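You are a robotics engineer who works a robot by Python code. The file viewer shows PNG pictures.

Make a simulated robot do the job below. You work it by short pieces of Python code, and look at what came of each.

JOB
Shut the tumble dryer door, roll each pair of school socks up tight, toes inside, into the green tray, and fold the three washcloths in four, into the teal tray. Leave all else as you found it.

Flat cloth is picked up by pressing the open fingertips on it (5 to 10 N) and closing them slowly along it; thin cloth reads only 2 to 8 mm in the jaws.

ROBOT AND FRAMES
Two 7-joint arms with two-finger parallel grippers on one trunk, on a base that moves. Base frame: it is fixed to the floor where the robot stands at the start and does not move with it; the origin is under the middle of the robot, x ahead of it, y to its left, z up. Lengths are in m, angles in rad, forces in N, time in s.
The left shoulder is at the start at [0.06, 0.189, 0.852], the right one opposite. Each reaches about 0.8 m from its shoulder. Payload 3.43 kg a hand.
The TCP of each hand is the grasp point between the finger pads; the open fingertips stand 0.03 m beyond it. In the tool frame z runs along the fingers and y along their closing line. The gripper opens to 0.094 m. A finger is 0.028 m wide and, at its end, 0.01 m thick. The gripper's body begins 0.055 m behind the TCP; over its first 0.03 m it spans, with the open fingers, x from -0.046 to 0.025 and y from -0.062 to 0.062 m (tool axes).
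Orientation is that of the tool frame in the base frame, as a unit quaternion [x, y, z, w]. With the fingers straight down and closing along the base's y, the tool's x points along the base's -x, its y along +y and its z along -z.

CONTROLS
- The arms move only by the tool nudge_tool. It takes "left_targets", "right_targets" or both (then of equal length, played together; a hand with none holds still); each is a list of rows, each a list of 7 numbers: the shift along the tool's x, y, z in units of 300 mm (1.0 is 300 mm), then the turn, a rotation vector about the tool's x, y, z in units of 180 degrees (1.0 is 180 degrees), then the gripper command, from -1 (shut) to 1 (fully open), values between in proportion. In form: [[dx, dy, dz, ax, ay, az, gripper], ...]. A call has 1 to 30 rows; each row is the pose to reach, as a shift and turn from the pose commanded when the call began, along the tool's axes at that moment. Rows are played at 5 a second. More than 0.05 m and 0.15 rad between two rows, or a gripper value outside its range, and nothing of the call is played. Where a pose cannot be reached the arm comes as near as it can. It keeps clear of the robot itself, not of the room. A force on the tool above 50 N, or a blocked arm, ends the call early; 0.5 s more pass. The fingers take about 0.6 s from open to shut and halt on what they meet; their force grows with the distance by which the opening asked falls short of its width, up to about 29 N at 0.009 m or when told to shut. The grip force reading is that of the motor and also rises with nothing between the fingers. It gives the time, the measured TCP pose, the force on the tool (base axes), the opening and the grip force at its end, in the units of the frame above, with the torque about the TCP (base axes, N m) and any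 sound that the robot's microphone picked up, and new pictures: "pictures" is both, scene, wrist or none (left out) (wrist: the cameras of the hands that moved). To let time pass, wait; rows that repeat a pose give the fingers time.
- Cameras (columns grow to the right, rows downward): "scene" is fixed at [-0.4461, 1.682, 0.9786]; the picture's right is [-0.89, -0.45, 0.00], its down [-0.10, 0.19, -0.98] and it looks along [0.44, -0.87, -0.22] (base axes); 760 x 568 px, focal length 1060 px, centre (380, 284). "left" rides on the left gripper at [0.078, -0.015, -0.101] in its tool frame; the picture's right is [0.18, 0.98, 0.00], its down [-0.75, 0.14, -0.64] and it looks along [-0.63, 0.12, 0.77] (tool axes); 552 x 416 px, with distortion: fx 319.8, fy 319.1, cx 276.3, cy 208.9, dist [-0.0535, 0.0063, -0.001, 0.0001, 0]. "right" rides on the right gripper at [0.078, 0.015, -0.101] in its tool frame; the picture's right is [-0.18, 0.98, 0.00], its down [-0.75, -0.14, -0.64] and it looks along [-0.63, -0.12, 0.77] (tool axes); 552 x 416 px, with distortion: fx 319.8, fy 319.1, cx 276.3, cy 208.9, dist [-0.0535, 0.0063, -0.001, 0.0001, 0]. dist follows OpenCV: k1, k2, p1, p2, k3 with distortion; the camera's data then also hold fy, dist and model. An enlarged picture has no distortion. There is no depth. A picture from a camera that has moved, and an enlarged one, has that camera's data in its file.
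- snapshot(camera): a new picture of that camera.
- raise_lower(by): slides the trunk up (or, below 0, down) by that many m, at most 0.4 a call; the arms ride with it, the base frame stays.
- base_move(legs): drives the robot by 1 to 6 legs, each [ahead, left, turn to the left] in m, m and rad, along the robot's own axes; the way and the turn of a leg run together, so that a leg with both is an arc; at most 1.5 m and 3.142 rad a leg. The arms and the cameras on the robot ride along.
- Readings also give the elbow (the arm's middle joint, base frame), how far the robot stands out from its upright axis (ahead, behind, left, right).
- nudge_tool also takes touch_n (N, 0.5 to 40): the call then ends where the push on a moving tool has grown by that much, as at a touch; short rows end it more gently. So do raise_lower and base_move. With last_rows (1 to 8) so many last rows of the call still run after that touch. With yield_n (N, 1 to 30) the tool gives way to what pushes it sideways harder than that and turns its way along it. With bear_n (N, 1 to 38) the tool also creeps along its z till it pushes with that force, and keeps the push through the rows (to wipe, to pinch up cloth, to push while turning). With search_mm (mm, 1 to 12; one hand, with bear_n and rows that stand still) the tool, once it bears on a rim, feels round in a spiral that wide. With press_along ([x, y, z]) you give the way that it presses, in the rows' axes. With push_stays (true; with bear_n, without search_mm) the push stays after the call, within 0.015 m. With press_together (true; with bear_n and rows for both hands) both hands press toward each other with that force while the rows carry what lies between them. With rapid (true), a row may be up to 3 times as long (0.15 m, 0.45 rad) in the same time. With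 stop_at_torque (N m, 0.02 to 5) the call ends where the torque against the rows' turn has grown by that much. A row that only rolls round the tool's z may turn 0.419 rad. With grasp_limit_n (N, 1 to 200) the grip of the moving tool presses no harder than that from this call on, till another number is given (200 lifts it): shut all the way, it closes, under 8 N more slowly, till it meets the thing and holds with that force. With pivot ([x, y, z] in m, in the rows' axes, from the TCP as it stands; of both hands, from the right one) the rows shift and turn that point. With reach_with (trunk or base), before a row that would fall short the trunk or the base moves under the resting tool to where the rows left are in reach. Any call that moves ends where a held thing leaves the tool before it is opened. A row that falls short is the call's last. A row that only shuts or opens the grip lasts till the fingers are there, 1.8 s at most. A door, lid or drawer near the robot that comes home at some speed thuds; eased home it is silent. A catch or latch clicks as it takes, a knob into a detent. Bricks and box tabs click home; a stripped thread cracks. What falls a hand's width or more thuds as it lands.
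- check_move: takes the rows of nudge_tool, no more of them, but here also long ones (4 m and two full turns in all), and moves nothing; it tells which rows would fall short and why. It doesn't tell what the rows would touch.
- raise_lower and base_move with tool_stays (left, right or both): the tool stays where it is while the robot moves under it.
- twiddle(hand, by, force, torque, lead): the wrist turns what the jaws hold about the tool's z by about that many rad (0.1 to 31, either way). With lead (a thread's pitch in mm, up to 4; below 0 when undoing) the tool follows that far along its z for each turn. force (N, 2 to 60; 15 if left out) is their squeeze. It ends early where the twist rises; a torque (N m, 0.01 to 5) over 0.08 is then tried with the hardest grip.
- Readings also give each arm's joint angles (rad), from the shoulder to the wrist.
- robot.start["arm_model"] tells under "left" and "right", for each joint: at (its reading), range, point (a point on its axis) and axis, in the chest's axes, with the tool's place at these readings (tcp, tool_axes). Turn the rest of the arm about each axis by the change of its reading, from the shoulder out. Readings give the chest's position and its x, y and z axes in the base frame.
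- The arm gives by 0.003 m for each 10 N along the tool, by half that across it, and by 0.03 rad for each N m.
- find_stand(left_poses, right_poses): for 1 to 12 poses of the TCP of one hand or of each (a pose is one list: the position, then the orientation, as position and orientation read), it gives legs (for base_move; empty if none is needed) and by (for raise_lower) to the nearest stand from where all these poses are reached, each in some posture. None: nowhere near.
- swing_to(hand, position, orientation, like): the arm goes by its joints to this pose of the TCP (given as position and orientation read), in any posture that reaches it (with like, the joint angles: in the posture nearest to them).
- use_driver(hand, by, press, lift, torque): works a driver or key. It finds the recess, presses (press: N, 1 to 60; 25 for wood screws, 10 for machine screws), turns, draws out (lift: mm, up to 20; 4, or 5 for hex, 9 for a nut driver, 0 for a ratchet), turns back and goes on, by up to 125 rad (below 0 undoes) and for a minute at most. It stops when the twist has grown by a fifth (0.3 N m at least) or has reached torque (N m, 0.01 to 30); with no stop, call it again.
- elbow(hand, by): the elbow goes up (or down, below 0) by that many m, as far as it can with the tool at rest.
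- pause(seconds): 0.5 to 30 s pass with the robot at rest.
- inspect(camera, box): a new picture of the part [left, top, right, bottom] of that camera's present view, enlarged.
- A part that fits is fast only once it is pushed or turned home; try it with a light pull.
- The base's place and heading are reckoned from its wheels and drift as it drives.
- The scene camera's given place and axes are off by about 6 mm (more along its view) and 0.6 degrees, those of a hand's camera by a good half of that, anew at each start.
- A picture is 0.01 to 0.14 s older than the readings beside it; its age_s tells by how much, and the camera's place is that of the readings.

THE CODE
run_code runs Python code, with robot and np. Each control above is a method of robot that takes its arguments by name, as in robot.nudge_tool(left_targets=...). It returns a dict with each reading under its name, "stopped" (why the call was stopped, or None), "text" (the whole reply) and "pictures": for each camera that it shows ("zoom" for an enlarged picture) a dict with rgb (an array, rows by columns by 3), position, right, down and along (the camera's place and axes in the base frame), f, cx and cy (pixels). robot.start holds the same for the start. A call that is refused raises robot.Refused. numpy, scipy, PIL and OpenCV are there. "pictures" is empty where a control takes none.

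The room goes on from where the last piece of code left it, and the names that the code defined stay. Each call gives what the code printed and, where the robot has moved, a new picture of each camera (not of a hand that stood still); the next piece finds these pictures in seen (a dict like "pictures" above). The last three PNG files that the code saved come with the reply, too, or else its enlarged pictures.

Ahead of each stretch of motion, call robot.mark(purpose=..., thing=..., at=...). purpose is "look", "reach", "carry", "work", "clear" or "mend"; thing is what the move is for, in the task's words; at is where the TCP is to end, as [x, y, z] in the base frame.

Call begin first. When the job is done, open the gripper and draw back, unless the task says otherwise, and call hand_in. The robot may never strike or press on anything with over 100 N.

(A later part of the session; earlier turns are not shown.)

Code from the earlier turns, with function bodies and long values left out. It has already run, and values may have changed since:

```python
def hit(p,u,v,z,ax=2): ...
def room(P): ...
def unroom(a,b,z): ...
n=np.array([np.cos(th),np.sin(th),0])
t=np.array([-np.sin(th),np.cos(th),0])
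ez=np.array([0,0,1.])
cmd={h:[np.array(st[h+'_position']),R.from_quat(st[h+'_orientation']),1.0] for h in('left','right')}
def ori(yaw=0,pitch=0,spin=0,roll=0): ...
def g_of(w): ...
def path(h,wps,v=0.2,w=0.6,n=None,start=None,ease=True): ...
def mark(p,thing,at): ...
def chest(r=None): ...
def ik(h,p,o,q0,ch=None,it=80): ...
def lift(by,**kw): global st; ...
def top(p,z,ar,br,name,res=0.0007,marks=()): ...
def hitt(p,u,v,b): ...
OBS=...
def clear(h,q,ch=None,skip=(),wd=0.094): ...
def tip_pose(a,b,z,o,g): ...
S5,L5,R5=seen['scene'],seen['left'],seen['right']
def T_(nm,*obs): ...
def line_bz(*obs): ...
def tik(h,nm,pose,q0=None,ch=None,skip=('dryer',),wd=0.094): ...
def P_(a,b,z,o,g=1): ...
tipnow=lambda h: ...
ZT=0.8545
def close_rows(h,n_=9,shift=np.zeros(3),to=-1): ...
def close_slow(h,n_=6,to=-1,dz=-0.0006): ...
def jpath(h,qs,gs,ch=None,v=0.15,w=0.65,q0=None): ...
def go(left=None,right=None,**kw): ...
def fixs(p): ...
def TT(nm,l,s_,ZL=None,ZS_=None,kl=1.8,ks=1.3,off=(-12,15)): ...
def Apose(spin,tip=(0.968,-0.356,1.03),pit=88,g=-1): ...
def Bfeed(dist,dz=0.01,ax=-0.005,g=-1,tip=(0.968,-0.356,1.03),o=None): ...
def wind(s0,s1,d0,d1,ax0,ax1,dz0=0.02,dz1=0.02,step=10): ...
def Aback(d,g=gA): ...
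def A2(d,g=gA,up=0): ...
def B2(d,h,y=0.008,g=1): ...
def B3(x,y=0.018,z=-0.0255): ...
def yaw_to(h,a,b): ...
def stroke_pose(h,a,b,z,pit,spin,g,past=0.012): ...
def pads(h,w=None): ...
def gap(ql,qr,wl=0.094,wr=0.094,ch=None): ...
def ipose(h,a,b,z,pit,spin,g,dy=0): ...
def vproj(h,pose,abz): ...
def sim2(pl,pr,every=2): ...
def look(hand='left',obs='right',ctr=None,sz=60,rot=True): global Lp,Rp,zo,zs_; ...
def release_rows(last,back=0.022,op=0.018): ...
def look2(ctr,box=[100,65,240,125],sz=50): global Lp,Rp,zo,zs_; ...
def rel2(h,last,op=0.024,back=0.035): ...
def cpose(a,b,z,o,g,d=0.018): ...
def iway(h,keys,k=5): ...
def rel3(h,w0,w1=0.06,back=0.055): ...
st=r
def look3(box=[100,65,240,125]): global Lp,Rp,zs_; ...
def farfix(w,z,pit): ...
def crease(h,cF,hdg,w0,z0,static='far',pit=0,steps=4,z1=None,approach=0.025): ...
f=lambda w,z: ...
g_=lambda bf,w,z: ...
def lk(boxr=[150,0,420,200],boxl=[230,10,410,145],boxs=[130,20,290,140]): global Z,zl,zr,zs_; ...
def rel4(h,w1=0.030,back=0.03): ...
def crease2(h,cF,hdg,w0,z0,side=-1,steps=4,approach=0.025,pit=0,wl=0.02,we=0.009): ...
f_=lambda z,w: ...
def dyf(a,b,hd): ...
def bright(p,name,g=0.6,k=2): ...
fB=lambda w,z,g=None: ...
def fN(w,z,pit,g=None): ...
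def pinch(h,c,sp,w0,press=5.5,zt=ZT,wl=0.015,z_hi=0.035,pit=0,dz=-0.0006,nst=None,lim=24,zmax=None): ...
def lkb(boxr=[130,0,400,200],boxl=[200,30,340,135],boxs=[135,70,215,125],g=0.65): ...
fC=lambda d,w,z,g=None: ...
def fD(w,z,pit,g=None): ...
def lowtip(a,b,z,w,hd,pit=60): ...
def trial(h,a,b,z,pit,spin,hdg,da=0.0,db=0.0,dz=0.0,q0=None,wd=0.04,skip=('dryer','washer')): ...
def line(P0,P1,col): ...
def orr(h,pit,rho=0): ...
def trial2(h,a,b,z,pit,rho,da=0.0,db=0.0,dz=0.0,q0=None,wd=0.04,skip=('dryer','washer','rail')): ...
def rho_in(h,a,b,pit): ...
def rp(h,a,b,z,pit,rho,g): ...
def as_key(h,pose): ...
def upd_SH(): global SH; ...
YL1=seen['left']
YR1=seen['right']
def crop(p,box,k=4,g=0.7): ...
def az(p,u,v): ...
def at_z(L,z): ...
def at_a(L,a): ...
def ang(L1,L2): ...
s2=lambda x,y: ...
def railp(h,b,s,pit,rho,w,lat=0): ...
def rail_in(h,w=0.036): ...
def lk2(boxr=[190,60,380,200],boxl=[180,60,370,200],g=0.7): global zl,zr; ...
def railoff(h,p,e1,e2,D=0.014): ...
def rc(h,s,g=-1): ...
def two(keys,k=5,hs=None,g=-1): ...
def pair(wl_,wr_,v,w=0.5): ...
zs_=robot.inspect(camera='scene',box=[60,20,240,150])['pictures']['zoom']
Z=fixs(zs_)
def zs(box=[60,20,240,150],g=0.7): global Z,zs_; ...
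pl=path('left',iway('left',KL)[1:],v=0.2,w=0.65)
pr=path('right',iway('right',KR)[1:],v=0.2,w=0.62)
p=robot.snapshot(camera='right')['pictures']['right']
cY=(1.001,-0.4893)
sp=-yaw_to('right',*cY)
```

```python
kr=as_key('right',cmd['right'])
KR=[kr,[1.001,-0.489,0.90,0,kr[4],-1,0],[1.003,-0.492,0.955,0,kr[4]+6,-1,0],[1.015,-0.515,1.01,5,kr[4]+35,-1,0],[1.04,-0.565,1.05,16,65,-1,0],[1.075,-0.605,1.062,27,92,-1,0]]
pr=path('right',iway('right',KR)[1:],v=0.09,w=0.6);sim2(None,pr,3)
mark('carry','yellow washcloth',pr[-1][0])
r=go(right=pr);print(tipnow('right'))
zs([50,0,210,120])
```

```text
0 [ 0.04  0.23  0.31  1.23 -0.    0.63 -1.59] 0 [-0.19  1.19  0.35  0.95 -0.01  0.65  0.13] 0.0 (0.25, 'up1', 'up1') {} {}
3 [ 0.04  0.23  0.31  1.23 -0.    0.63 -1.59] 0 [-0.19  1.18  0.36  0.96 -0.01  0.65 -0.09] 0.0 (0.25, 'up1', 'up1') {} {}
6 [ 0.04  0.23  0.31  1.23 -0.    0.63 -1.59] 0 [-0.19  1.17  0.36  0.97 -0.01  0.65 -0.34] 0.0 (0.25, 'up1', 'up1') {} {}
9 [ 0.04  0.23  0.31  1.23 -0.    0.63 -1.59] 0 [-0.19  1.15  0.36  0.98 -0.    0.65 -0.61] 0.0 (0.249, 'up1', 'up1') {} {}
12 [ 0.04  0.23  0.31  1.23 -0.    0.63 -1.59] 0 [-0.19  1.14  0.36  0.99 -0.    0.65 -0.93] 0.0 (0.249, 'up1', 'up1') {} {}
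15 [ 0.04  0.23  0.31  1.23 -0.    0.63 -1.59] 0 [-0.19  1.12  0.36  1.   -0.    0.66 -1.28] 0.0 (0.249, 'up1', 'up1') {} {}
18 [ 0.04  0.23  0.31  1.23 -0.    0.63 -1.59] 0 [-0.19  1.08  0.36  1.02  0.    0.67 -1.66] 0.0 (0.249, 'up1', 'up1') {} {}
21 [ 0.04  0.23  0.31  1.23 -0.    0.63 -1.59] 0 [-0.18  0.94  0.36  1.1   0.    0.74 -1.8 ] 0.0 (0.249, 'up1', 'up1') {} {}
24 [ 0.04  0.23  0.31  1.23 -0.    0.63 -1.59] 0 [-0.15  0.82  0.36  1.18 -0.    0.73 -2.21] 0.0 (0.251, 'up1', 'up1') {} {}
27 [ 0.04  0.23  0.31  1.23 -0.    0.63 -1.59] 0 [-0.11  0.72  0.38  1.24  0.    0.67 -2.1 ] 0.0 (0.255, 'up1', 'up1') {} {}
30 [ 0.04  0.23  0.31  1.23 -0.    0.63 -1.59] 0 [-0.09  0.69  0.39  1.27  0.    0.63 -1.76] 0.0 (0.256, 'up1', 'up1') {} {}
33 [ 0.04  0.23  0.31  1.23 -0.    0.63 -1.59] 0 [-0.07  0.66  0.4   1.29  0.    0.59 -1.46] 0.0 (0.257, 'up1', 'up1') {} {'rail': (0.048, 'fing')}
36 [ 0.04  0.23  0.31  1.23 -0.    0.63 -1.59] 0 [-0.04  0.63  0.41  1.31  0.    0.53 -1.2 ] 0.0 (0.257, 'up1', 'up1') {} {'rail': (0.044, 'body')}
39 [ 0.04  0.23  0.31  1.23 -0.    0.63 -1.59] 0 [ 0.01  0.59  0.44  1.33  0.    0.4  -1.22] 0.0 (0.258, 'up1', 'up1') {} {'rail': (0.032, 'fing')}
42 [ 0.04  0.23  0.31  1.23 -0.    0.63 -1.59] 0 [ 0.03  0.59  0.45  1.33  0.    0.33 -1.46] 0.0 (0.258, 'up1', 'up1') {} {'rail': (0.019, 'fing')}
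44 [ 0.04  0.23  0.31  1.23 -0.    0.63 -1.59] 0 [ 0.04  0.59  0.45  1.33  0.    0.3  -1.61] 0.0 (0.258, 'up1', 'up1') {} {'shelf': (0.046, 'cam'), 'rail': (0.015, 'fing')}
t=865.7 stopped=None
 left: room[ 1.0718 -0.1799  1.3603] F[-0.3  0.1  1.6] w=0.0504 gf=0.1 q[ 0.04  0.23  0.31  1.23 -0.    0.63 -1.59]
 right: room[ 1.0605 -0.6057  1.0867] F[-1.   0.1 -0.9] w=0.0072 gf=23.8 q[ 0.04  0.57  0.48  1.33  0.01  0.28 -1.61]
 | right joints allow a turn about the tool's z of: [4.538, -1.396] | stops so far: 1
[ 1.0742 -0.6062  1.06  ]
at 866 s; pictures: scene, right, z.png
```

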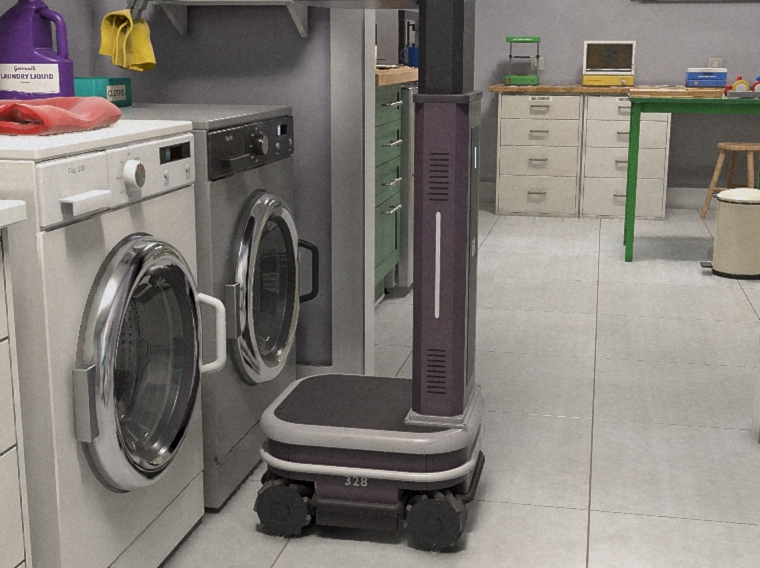

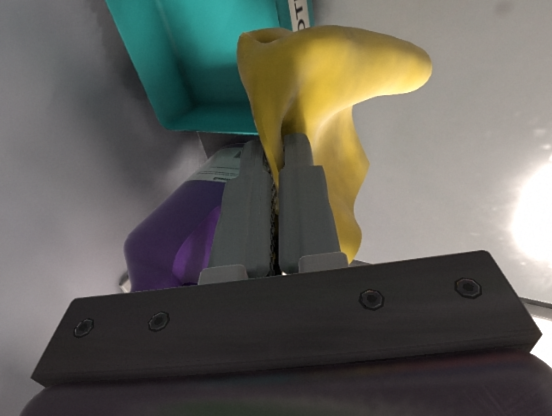

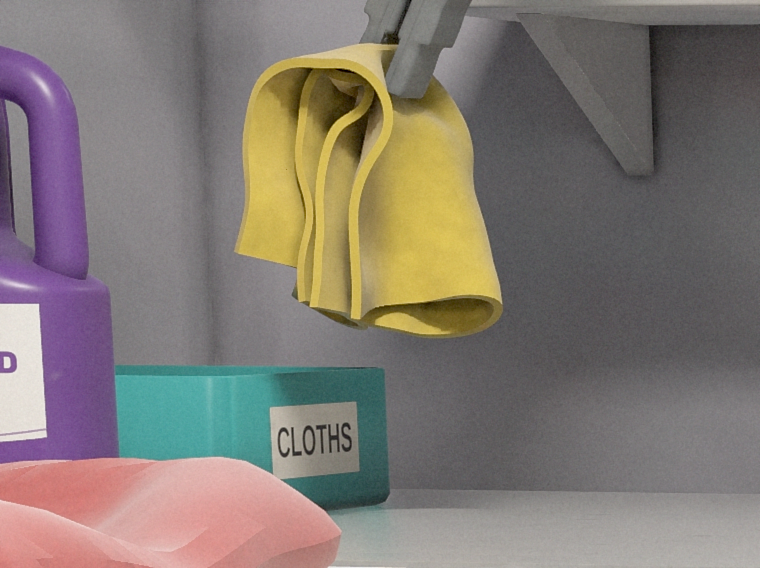

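```python
zs([85,0,175,80]);bright(zs_,'z.png',0.8,2)
zr=robot.inspect(camera='right',box=[210,0,450,180])['pictures']['zoom'];bright(zr,'zr.png',0.6,2)
p=robot.snapshot(camera='left')['pictures']['left'];bright(p,'l.png',0.7,2)
print(np.round(kr,2))
```

```text
[   1.     -0.49    0.86    0.34   97.59   -1.   -108.64]
at 866 s; pictures: z.png, zr.png, l.png
```

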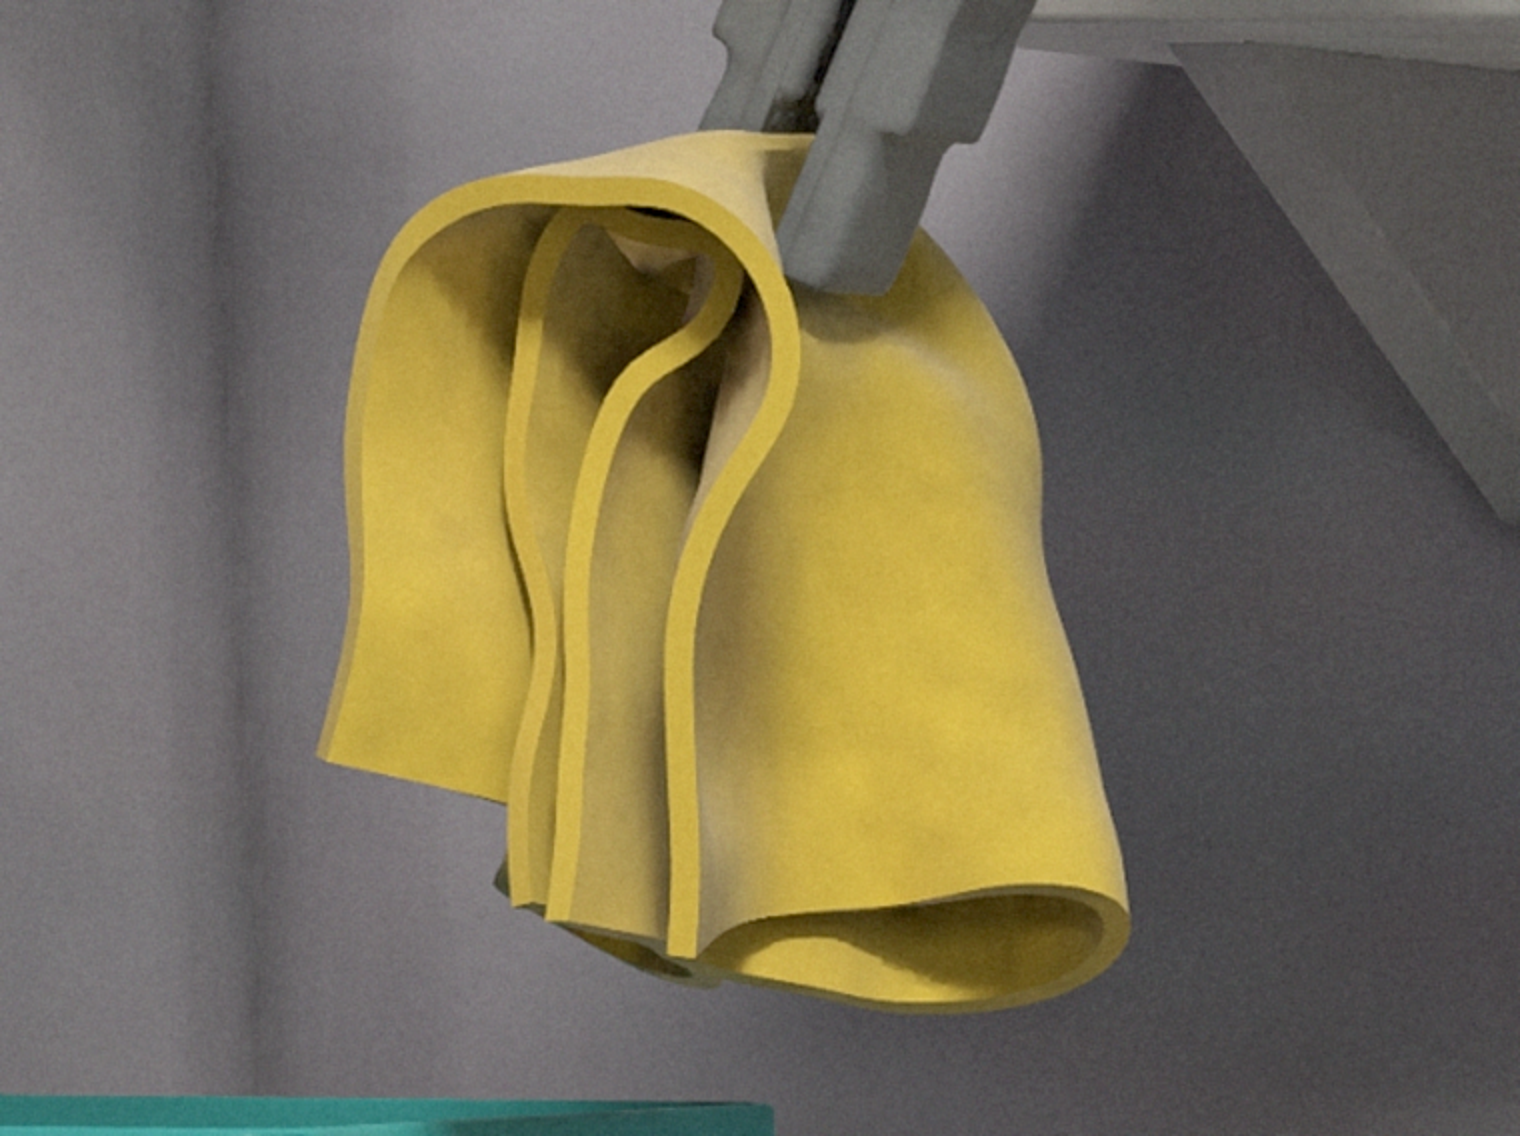

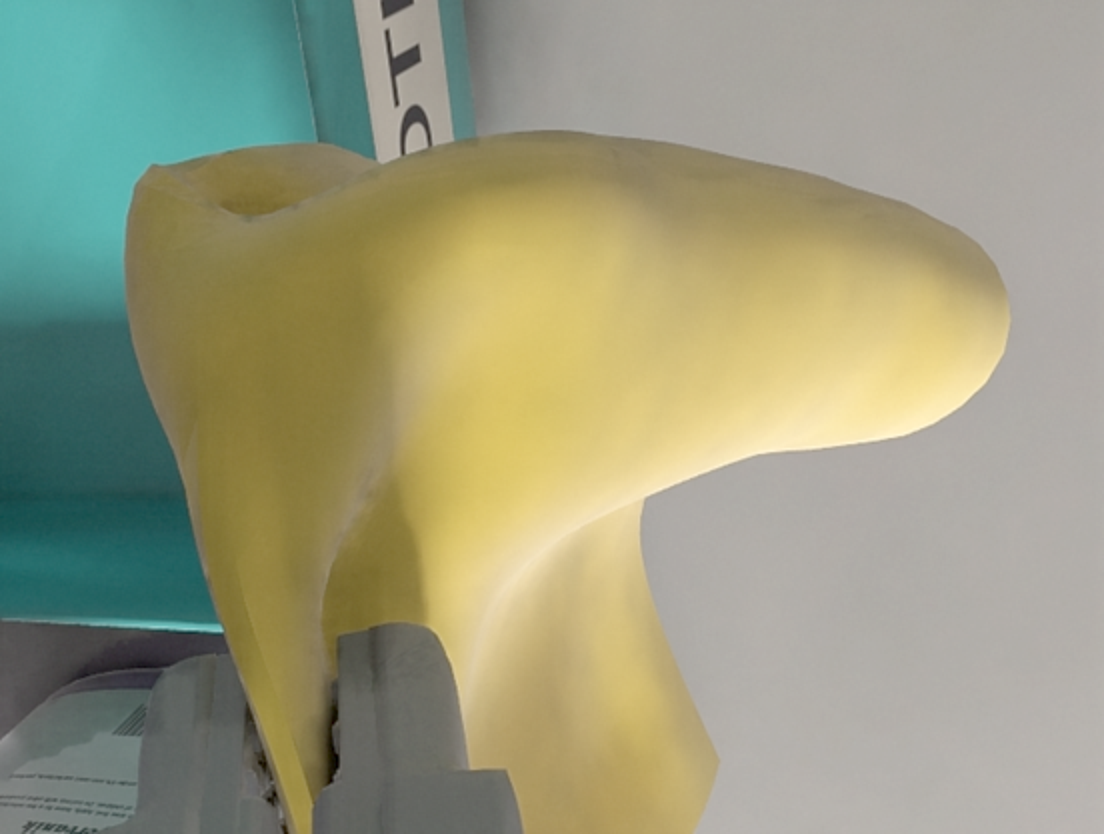

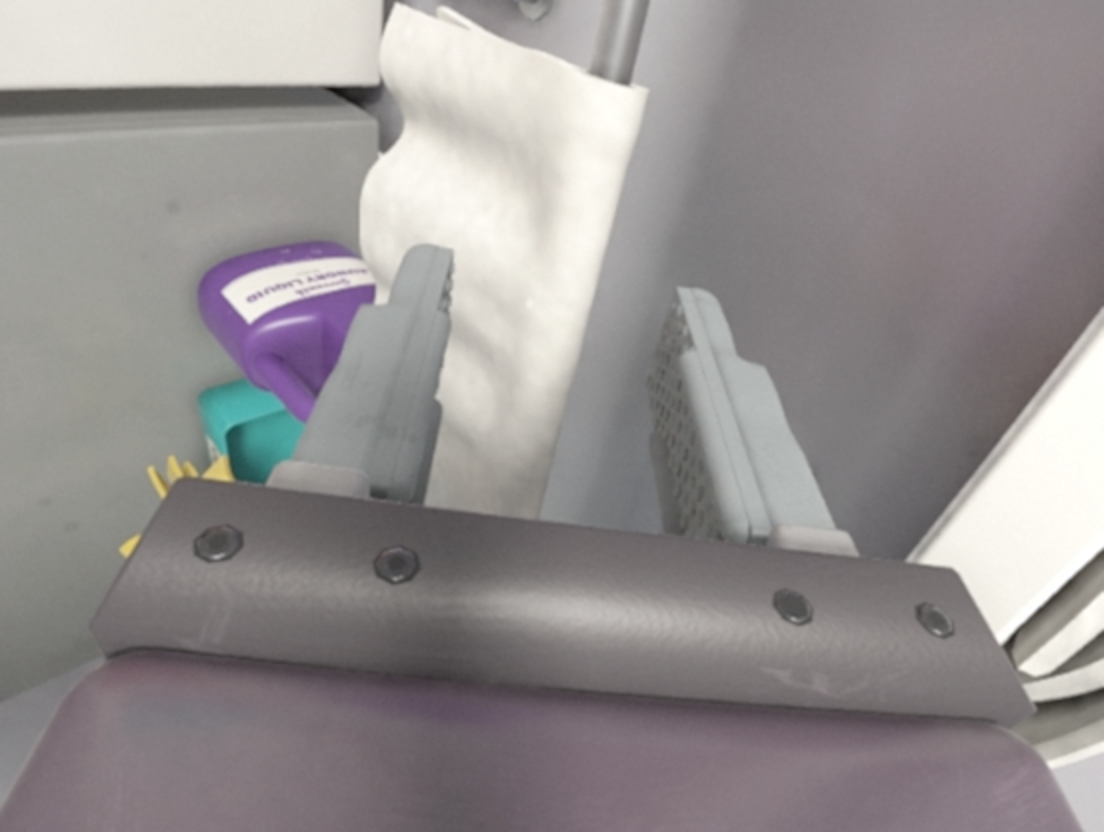

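```python
def as_key(h,pose):
    o=pose[1];tp=room(pose[0]+o.apply([0,0,0.03]));zv=o.apply([0,0,1]);pit=np.degrees(np.arccos(-zv[2]));y=yaw_to(h,*tp[:2])
    hdg=np.degrees(np.arctan2(zv@t,zv@n))
    if pit<5: hdg=y;pit=0.0
    sp=-np.degrees((ori(hdg,pit,0).inv()*o).as_rotvec()[2])
    return [*tp,pit,sp,pose[2],hdg-y]
c0,A0=chest()
for dz in(-0.075,-0.10,-0.13,-0.16):
    print('dz',dz)
    for a,z,pit in((1.20,0.965,47),(1.265,0.90,48),(1.275,0.90,48),(1.27,0.92,48)):
        ch=(c0+ez*dz,A0);ps=ipose('right',a,-0.632,z,pit,93.7,-1)
        q,e=ik('right',ps[0],ps[1],st['right_joint angles'],ch,it=300);print(a,z,pit,np.round(q,2),round(e,4),clear('right',q,ch,('dryer','teal'),0.01))
for nm,u_,v_,b_ in(('tube end',1128,920,-0.635),('low',930,1010,-0.63),('nearL',683,955,-0.55),('farL',325,760,-0.55)):
    print(nm,room(hitt(Z,*s2(u_,v_),b_)))
```

```text
dz -0.075
1.2 0.965 47 [ 0.07  0.95  0.41  0.94 -0.01  0.03 -1.62] 0.0002 {'shelf': (0.044, 'cam'), 'rail': (0.037, 'wrist')}
1.265 0.9 48 [ 0.07  1.69 -0.07  0.33  0.    0.36 -1.64] 0.0002 {}
1.275 0.9 48 [ 0.07  1.76 -0.2   0.38  0.    0.36 -1.64] 0.0086 {}
1.27 0.92 48 [ 0.07  1.72 -0.15  0.32  0.    0.42 -1.64] 0.0002 {'rail': (0.031, 'wrist')}
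dz -0.1
1.2 0.965 47 [ 0.07  0.89  0.4   0.97 -0.01  0.06 -1.63] 0.0002 {'shelf': (0.044, 'cam'), 'rail': (0.037, 'wrist')}
1.265 0.9 48 [ 0.07  1.52  0.05  0.42  0.    0.32 -1.64] 0.0002 {}
1.275 0.9 48 [ 0.07  1.75 -0.21  0.34  0.    0.43 -1.64] 0.0038 {'rail': (0.049, 'wrist')}
1.27 0.92 48 [ 0.07  1.52  0.01  0.4   0.    0.37 -1.64] 0.0001 {'rail': (0.031, 'wrist')}
dz -0.13
1.2 0.965 47 [ 0.07  0.84  0.38  0.99 -0.    0.11 -1.63] 0.0002 {'shelf': (0.044, 'cam'), 'rail': (0.037, 'wrist')}
1.265 0.9 48 [ 0.07  1.4   0.1   0.48  0.    0.32 -1.64] 0.0 {}
1.275 0.9 48 [ 0.07  1.62 -0.11  0.33  0.    0.46 -1.64] 0.0002 {'rail': (0.048, 'wrist')}
1.27 0.92 48 [ 0.07  1.41  0.06  0.46  0.    0.38 -1.64] 0.0001 {'rail': (0.031, 'wrist')}
dz -0.16
1.2 0.965 47 [ 0.07  0.79  0.36  1.    0.    0.17 -1.64] 0.0001 {'shelf': (0.044, 'cam'), 'rail': (0.037, 'wrist')}
1.265 0.9 48 [ 0.07  1.32  0.12  0.53  0.    0.34 -1.64] 0.0001 {}
1.275 0.9 48 [ 0.07  1.47 -0.01  0.4   0.    0.45 -1.64] 0.0001 {'rail': (0.048, 'wrist')}
1.27 0.92 48 [ 0.07  1.33  0.07  0.49  0.    0.41 -1.64] 0.0001 {'rail': (0.031, 'wrist')}
tube end [ 1.0295 -0.635   0.9579]
low [ 1.0628 -0.63    0.9434]
nearL [ 1.0691 -0.55    0.9531]
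farL [ 1.1288 -0.55    0.9836]
at 866 s; pictures: none, as the robot has not moved
```

```python
mark('carry','yellow washcloth',cmd['right'][0])
r=lift(-0.13,tool_stays='right');upd_SH();print(tipnow('left'),tipnow('right'))
kr=as_key('right',cmd['right']);print(np.round(kr,3))
def spn(a,b): return 90-yaw_to('right',a,b)
def kk(a,b,z,pit,g=-1): return [a,b,z,pit,spn(a,b),g,0]
KR=[kr,kk(1.10,-0.62,1.025,35),kk(1.15,-0.63,0.992,42),kk(1.20,-0.632,0.964,46)]
pr=path('right',iway('right',KR)[1:],v=0.08,w=0.5);sim2(None,pr,3)
```

```text
t=868.7 stopped=None
 left: room[ 1.0722 -0.1799  1.2301] F[-0.1  0.4  2. ] w=0.0504 gf=0.0 q[ 0.04  0.22  0.33  1.21 -0.    0.63 -1.59]
 right: room[ 1.0606 -0.6059  1.0877] F[-1.1 -0.2 -1. ] w=0.0072 gf=24.0 q[ 0.04  0.41  0.35  1.3   0.    0.61 -1.61]
 | stops so far: 1
[0.5418, -0.2614, 1.1305] [-0.703, 0.287]
{'left': array([ 0.5121, -0.2058]), 'right': array([ 0.5128, -0.5835])}
[ 1.0924 -0.1789  1.2079] [ 1.0742 -0.6064  1.061 ]
[ 1.074 -0.606  1.061 27.118 91.553 -1.     0.4  ]
0 [ 0.04  0.22  0.33  1.21 -0.    0.63 -1.59] 0 [ 0.05  0.41  0.38  1.31  0.01  0.54 -1.62] 0.0 (0.258, 'up1', 'up1') {'rail': (-0.003, 'fing')} {'shelf': (0.041, 'cam'), 'rail': (0.02, 'fing')}
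3 [ 0.04  0.22  0.33  1.21 -0.    0.63 -1.59] 0 [ 0.06  0.45  0.44  1.31 -0.    0.33 -1.63] 0.0 (0.258, 'up1', 'up1') {'rail': (-0.003, 'fing')} {'shelf': (0.033, 'cam'), 'rail': (0.024, 'fing')}
6 [ 0.04  0.22  0.33  1.21 -0.    0.63 -1.59] 0 [ 0.07  0.6   0.45  1.2  -0.    0.18 -1.64] 0.0 (0.258, 'up1', 'up1') {'rail': (-0.003, 'fing')} {'shelf': (0.025, 'cam'), 'rail': (0.02, 'body')}
9 [ 0.04  0.22  0.33  1.21 -0.    0.63 -1.59] 0 [ 0.07  0.76  0.41  1.05 -0.    0.14 -1.64] 0.0 (0.258, 'up1', 'up1') {'rail': (-0.003, 'fing')} {'shelf': (0.035, 'cam'), 'rail': (0.032, 'body'), 'teal': (0.015, 'fing')}
11 [ 0.04  0.22  0.33  1.21 -0.    0.63 -1.59] 0 [ 0.07  0.85  0.38  0.97 -0.    0.14 -1.64] 0.0 (0.258, 'up1', 'up1') {'rail': (-0.003, 'fing')} {'shelf': (0.043, 'cam'), 'rail': (0.035, 'wrist'), 'teal': (0.004, 'fing')}
at 869 s; pictures: scene, left
```

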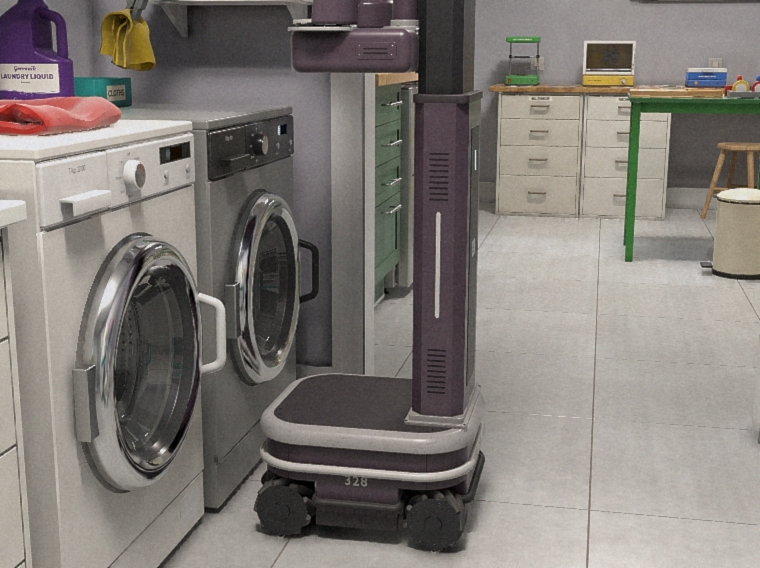

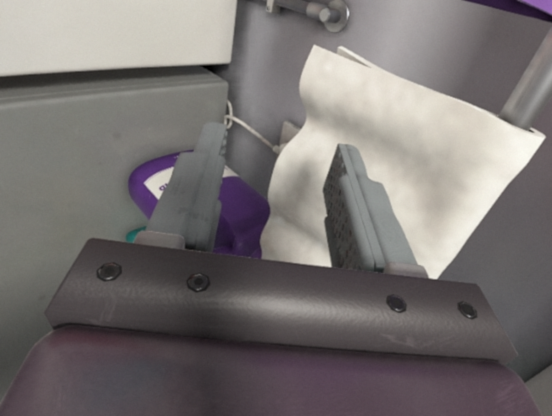

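```python
KR=[kr,kk(1.068,-0.62,1.02,31),kk(1.075,-0.631,0.984,36),kk(1.12,-0.632,0.975,40),kk(1.165,-0.632,0.97,44),kk(1.205,-0.632,0.958,46)]
pr=path('right',iway('right',KR)[1:],v=0.08,w=0.5)
mark('carry','yellow washcloth',pr[-1][0])
r=go(right=pr);print(tipnow('right'))
zs([50,30,170,120])
```

```text
t=873.7 stopped=None
 left: room[ 1.0724 -0.1799  1.2296] F[-0.2  0.1  1.7] w=0.0504 gf=0.1 q[ 0.04  0.22  0.33  1.22 -0.    0.63 -1.59]
 right: room[ 1.1834 -0.6303  0.9781] F[-2.2 -0.4 -0.8] w=0.0069 gf=22.9 q[ 0.07  0.87  0.37  0.95  0.03  0.15 -1.67]
 | right joints allow a turn about the tool's z of: [4.712, -1.222] | stops so far: 1
[ 1.2049 -0.6317  0.9572]
at 874 s; pictures: scene, right, z.png
```

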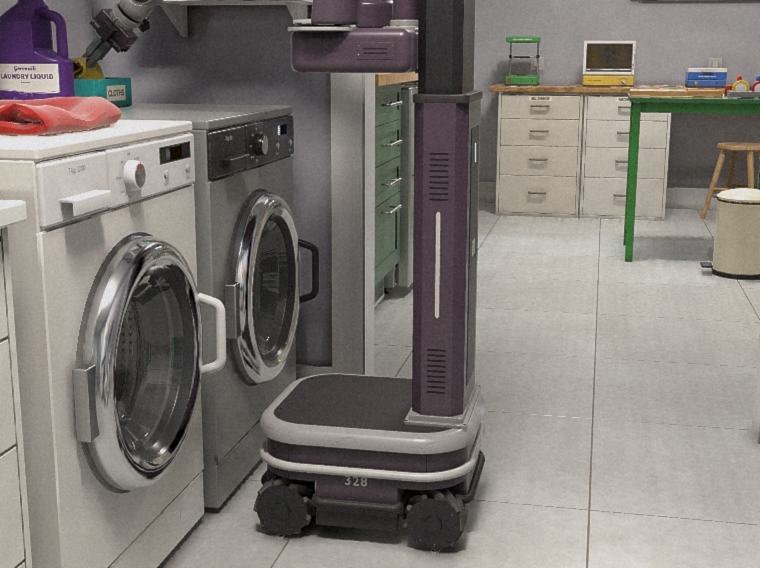

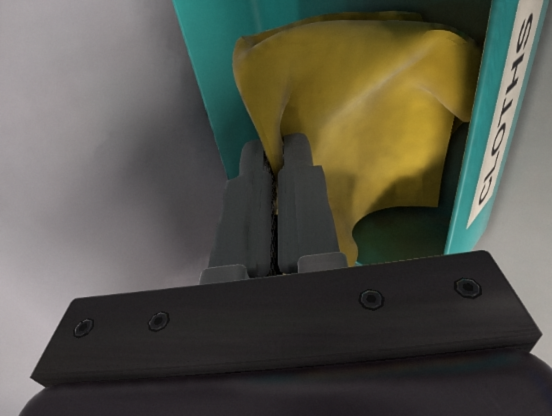

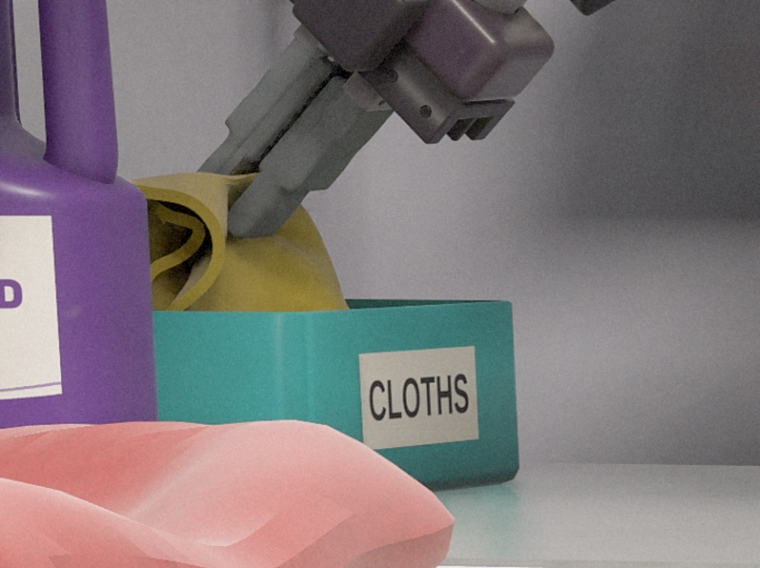

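```python
p=robot.snapshot(camera='right')['pictures']['right'];bright(p,'r.png',0.55,2)
for e in((470,122),(438,206),(380,209),(354,228),(358,260),(478,50),(420,15),(300,22)):
    print(e,[np.round(room(hit(p,*e,z_)),3) for z_ in(0.86,0.88,0.90)])
top(p,0.862,(1.10,1.36),(-0.76,-0.5),'t.png',0.0004)
```

```text
(470, 122) [array([ 1.152, -0.62 ,  0.86 ]), array([ 1.146, -0.629,  0.88 ]), array([ 1.141, -0.638,  0.9  ])]
(438, 206) [array([ 1.162, -0.558,  0.86 ]), array([ 1.155, -0.574,  0.88 ]), array([ 1.148, -0.59 ,  0.9  ])]
(380, 209) [array([ 1.205, -0.536,  0.86 ]), array([ 1.194, -0.554,  0.88 ]), array([ 1.182, -0.573,  0.9  ])]
(354, 228) [array([ 1.231, -0.502,  0.86 ]), array([ 1.217, -0.524,  0.88 ]), array([ 1.202, -0.546,  0.9  ])]
(358, 260) [array([ 1.227, -0.462,  0.86 ]), array([ 1.213, -0.489,  0.88 ]), array([ 1.199, -0.515,  0.9  ])]
(478, 50) [array([ 1.155, -0.657,  0.86 ]), array([ 1.149, -0.662,  0.88 ]), array([ 1.143, -0.667,  0.9  ])]
(420, 15) [array([ 1.186, -0.673,  0.86 ]), array([ 1.176, -0.676,  0.88 ]), array([ 1.167, -0.679,  0.9  ])]
(300, 22) [array([ 1.271, -0.671,  0.86 ]), array([ 1.252, -0.675,  0.88 ]), array([ 1.233, -0.678,  0.9  ])]
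at 874 s; pictures: r.png, t.png
```

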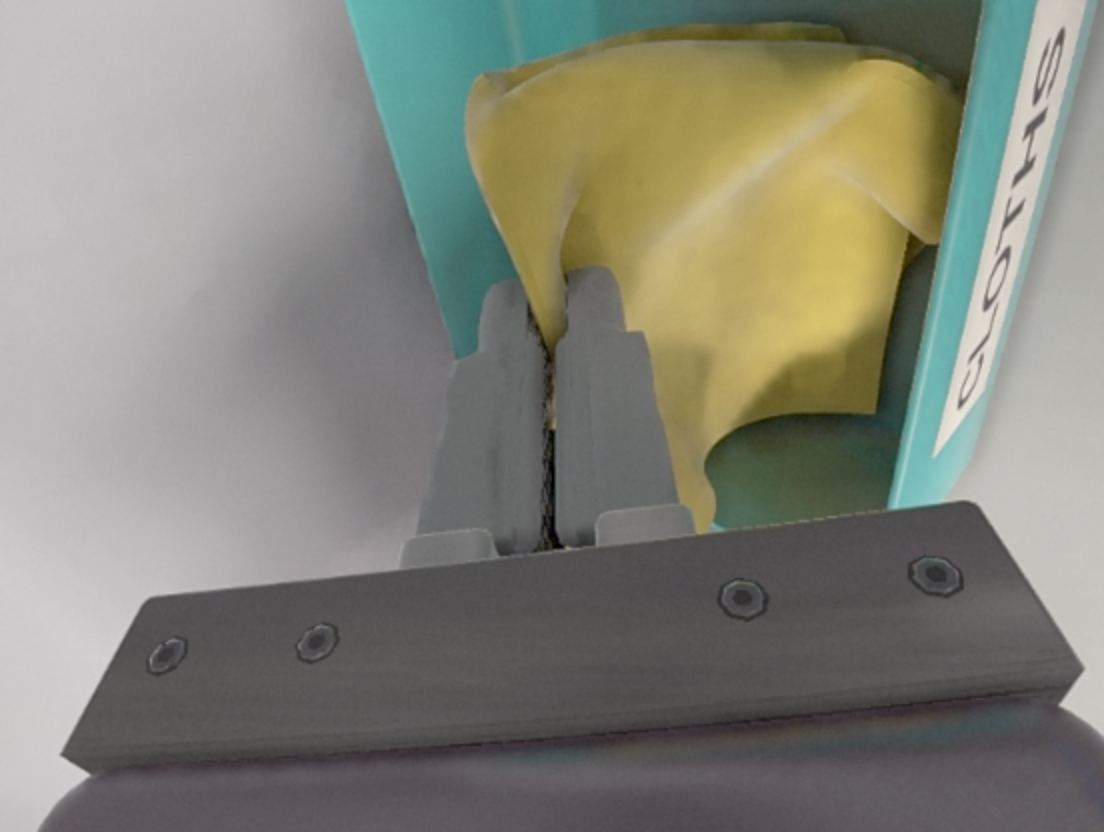

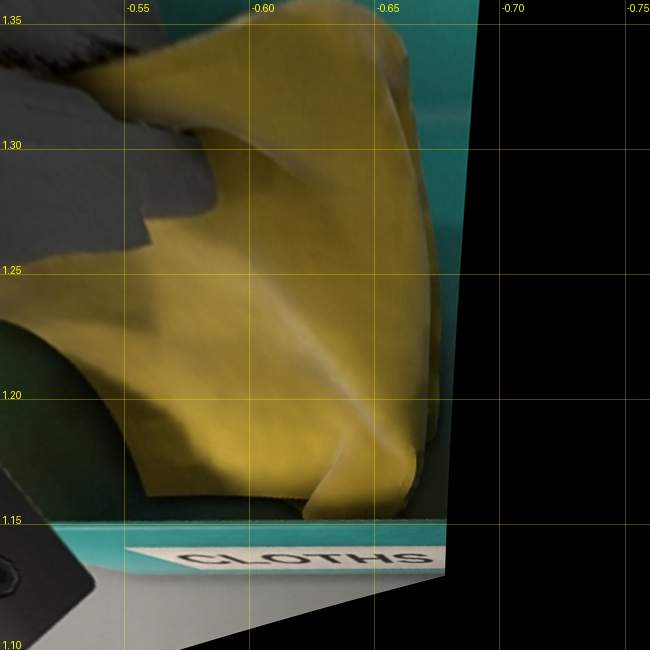

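```python
kr=as_key('right',cmd['right'])
KR=[kr,kk(1.235,-0.635,0.936,47),kk(1.258,-0.637,0.912,47),kk(1.272,-0.637,0.897,48)]
pr=path('right',iway('right',KR)[1:],v=0.06,w=0.5)
mark('carry','yellow washcloth',pr[-1][0])
r=go(right=pr);print(tipnow('right'))
p=robot.snapshot(camera='right')['pictures']['right'];bright(p,'r.png',0.55,2)
zs([50,30,170,120])
```

```text
t=876.8 stopped=None
 left: room[ 1.0721 -0.1799  1.2297] F[-0.3 -0.1  1.5] w=0.0504 gf=0.1 q[ 0.04  0.22  0.33  1.22 -0.    0.63 -1.59]
 right: room[ 1.2494 -0.6338  0.9169] F[-1.5 -0.2 -1. ] w=0.0069 gf=22.2 q[ 0.07  1.5   0.01  0.41  0.02  0.38 -1.66]
 | right joints allow a turn about the tool's z of: [4.538, -1.396] | stops so far: 1
[ 1.2716 -0.6352  0.8968]
at 877 s; pictures: scene, right, r.png, z.png
```

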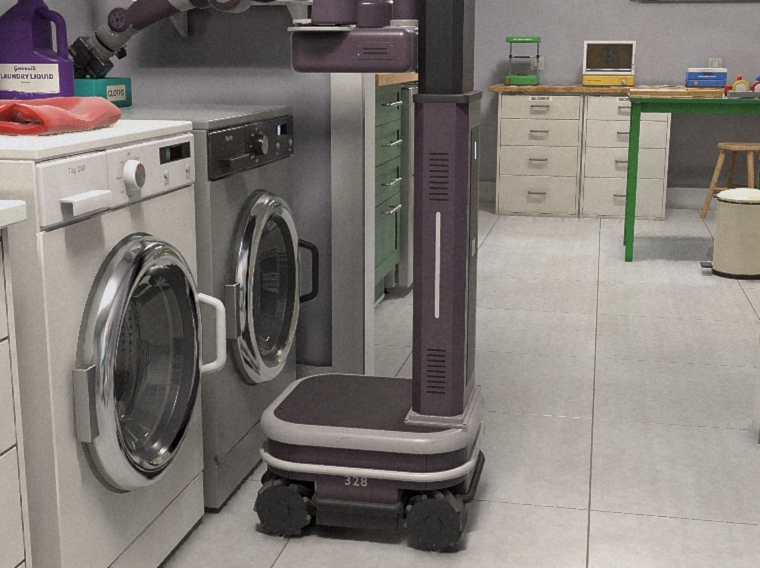

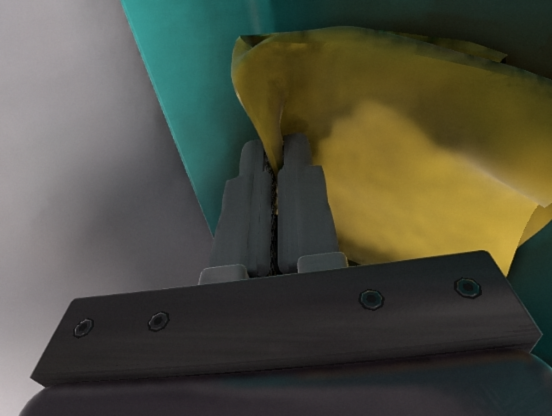

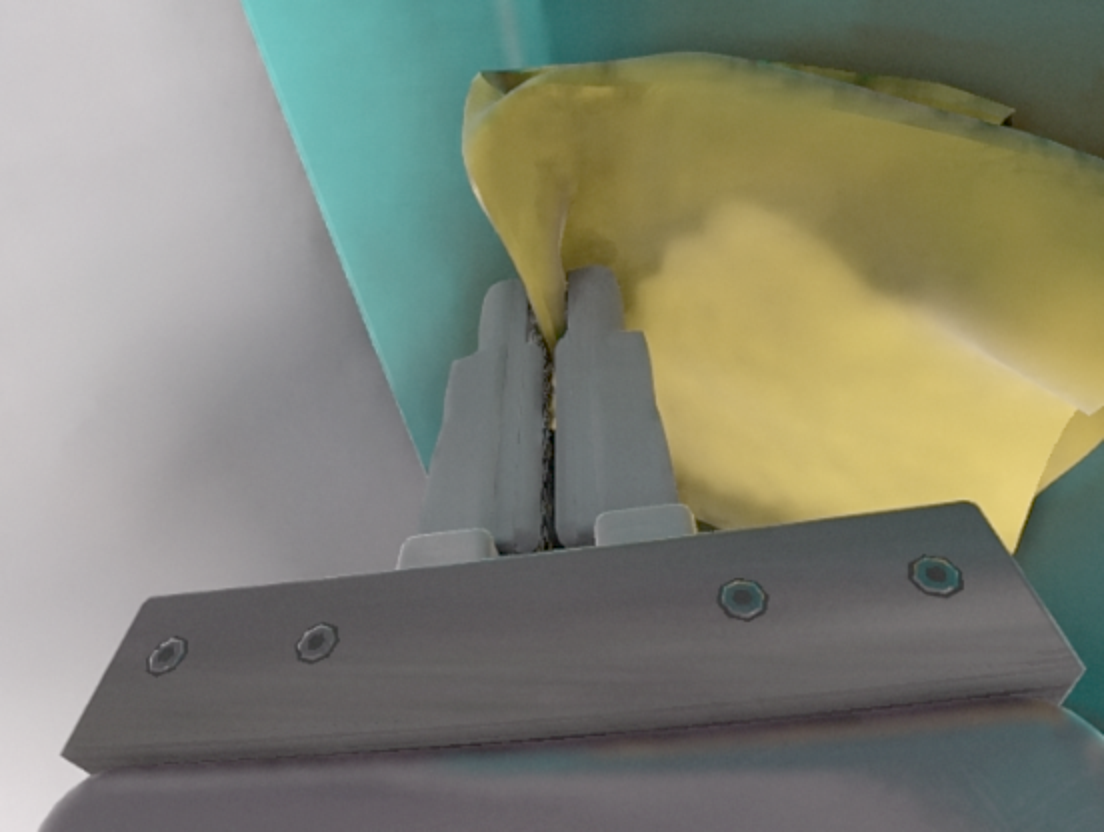

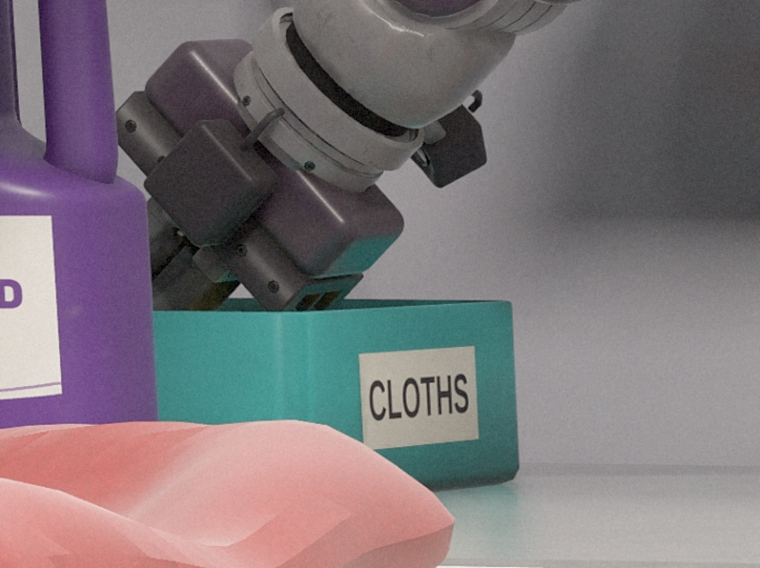

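```python
for nm,e,z_ in(('bottom tube end',(506,55),0.866),('top tube end',(545,206),0.876),('top hem',(520,240),0.868),('top hem2',(507,275),0.868),('top inner hem',(552,220),0.864),('crease R',(240,37),0.89)):
    print(nm,np.round(room(hit(p,*e,z_)),3))
zr=robot.inspect(camera='right',box=[330,0,552,166])['pictures']['zoom'];bright(zr,'zr.png',0.5,2)
top(p,0.868,(1.10,1.36),(-0.76,-0.5),'t.png',0.0004)
```

```text
bottom tube end [ 1.194 -0.677  0.866]
top tube end [ 1.171 -0.639  0.876]
top hem [ 1.174 -0.617  0.868]
top hem2 [ 1.174 -0.598  0.868]
top inner hem [ 1.169 -0.626  0.864]
crease R [ 1.29  -0.685  0.89 ]
at 877 s; pictures: zr.png, t.png
```

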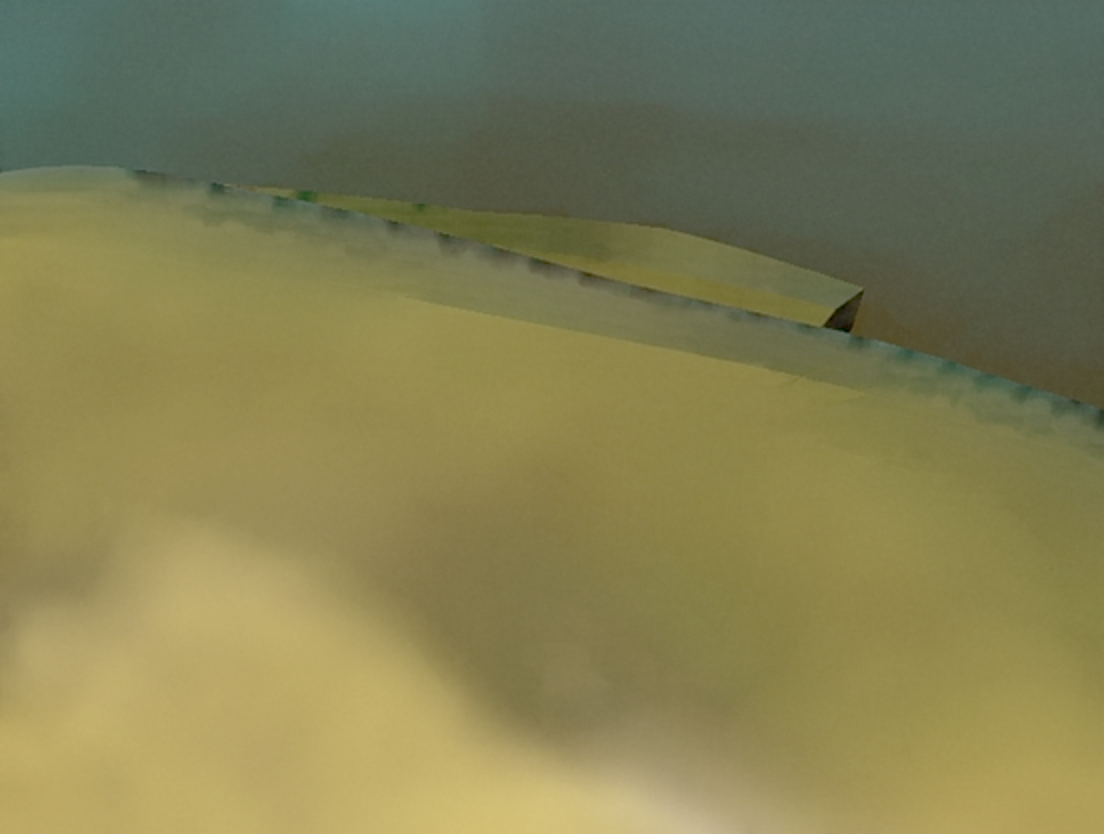

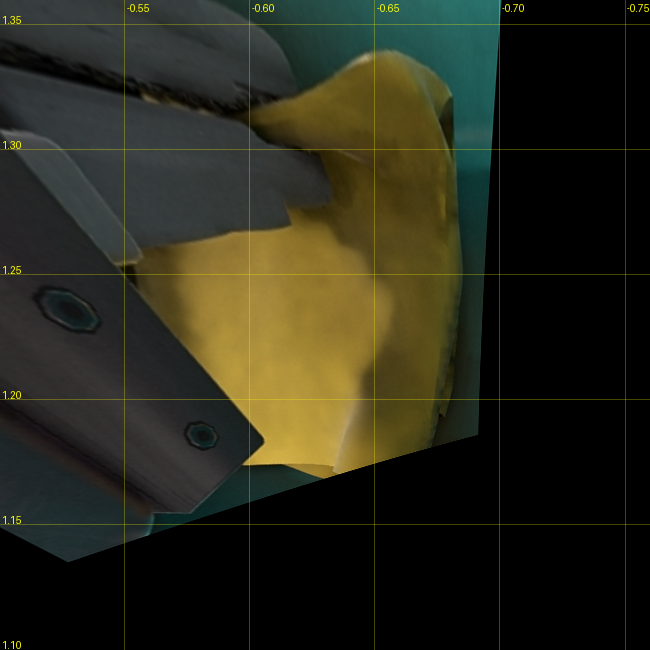

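```python
def rel5(h,w1=0.028,back=0.04):
    p_,o_,_=cmd[h];yv=o_.apply([0,1,0]);yv*=np.sign(yv[2]);zv=o_.apply([0,0,1])
    G=g_of(w1);pr=[(p_+yv*(w-0.007)/2*0.8,o_,g_of(w)) for w in np.linspace(0.016,w1,3)];p1=pr[-1][0];pr.append(pr[-1])
    return pr,[(p1-zv*back/2,o_,G),(p1-zv*back+ez*0.004,o_,G)]
pr,w_=rel5('right')
pr=pr+path('right',w_+[ipose('right',1.215,-0.641,0.965,46,spn(1.215,-0.641),g_of(0.045)),ipose('right',1.185,-0.643,0.985,44,spn(1.185,-0.643),g_of(0.05))],v=0.06,start=pr[-1])
mark('clear','yellow washcloth',pr[-1][0])
r=go(right=pr,grasp_limit_n=200);print(tipnow('right'))
p=robot.snapshot(camera='right')['pictures']['right'];bright(p,'r.png',0.55,2);top(p,0.87,(1.10,1.36),(-0.76,-0.5),'t.png',0.0004);TY1=p
```

```text
t=881.0 stopped=None
 left: room[ 1.0721 -0.18    1.2297] F[-0.1  0.1  1.4] w=0.0504 gf=0.1 q[ 0.04  0.2   0.38  1.18 -0.    0.64 -1.59]
 right: room[ 1.1639 -0.6401  1.006 ] F[-1.8 -0.1 -0.6] w=0.0507 gf=0.0 q[ 0.09  0.88  0.1   1.25 -0.01  0.14 -1.65]
 | right joints allow a turn about the tool's z of: [4.712, -1.396] | stops so far: 1
[ 1.1848 -0.642   0.9845]
at 881 s; pictures: scene, right, r.png, t.png
```

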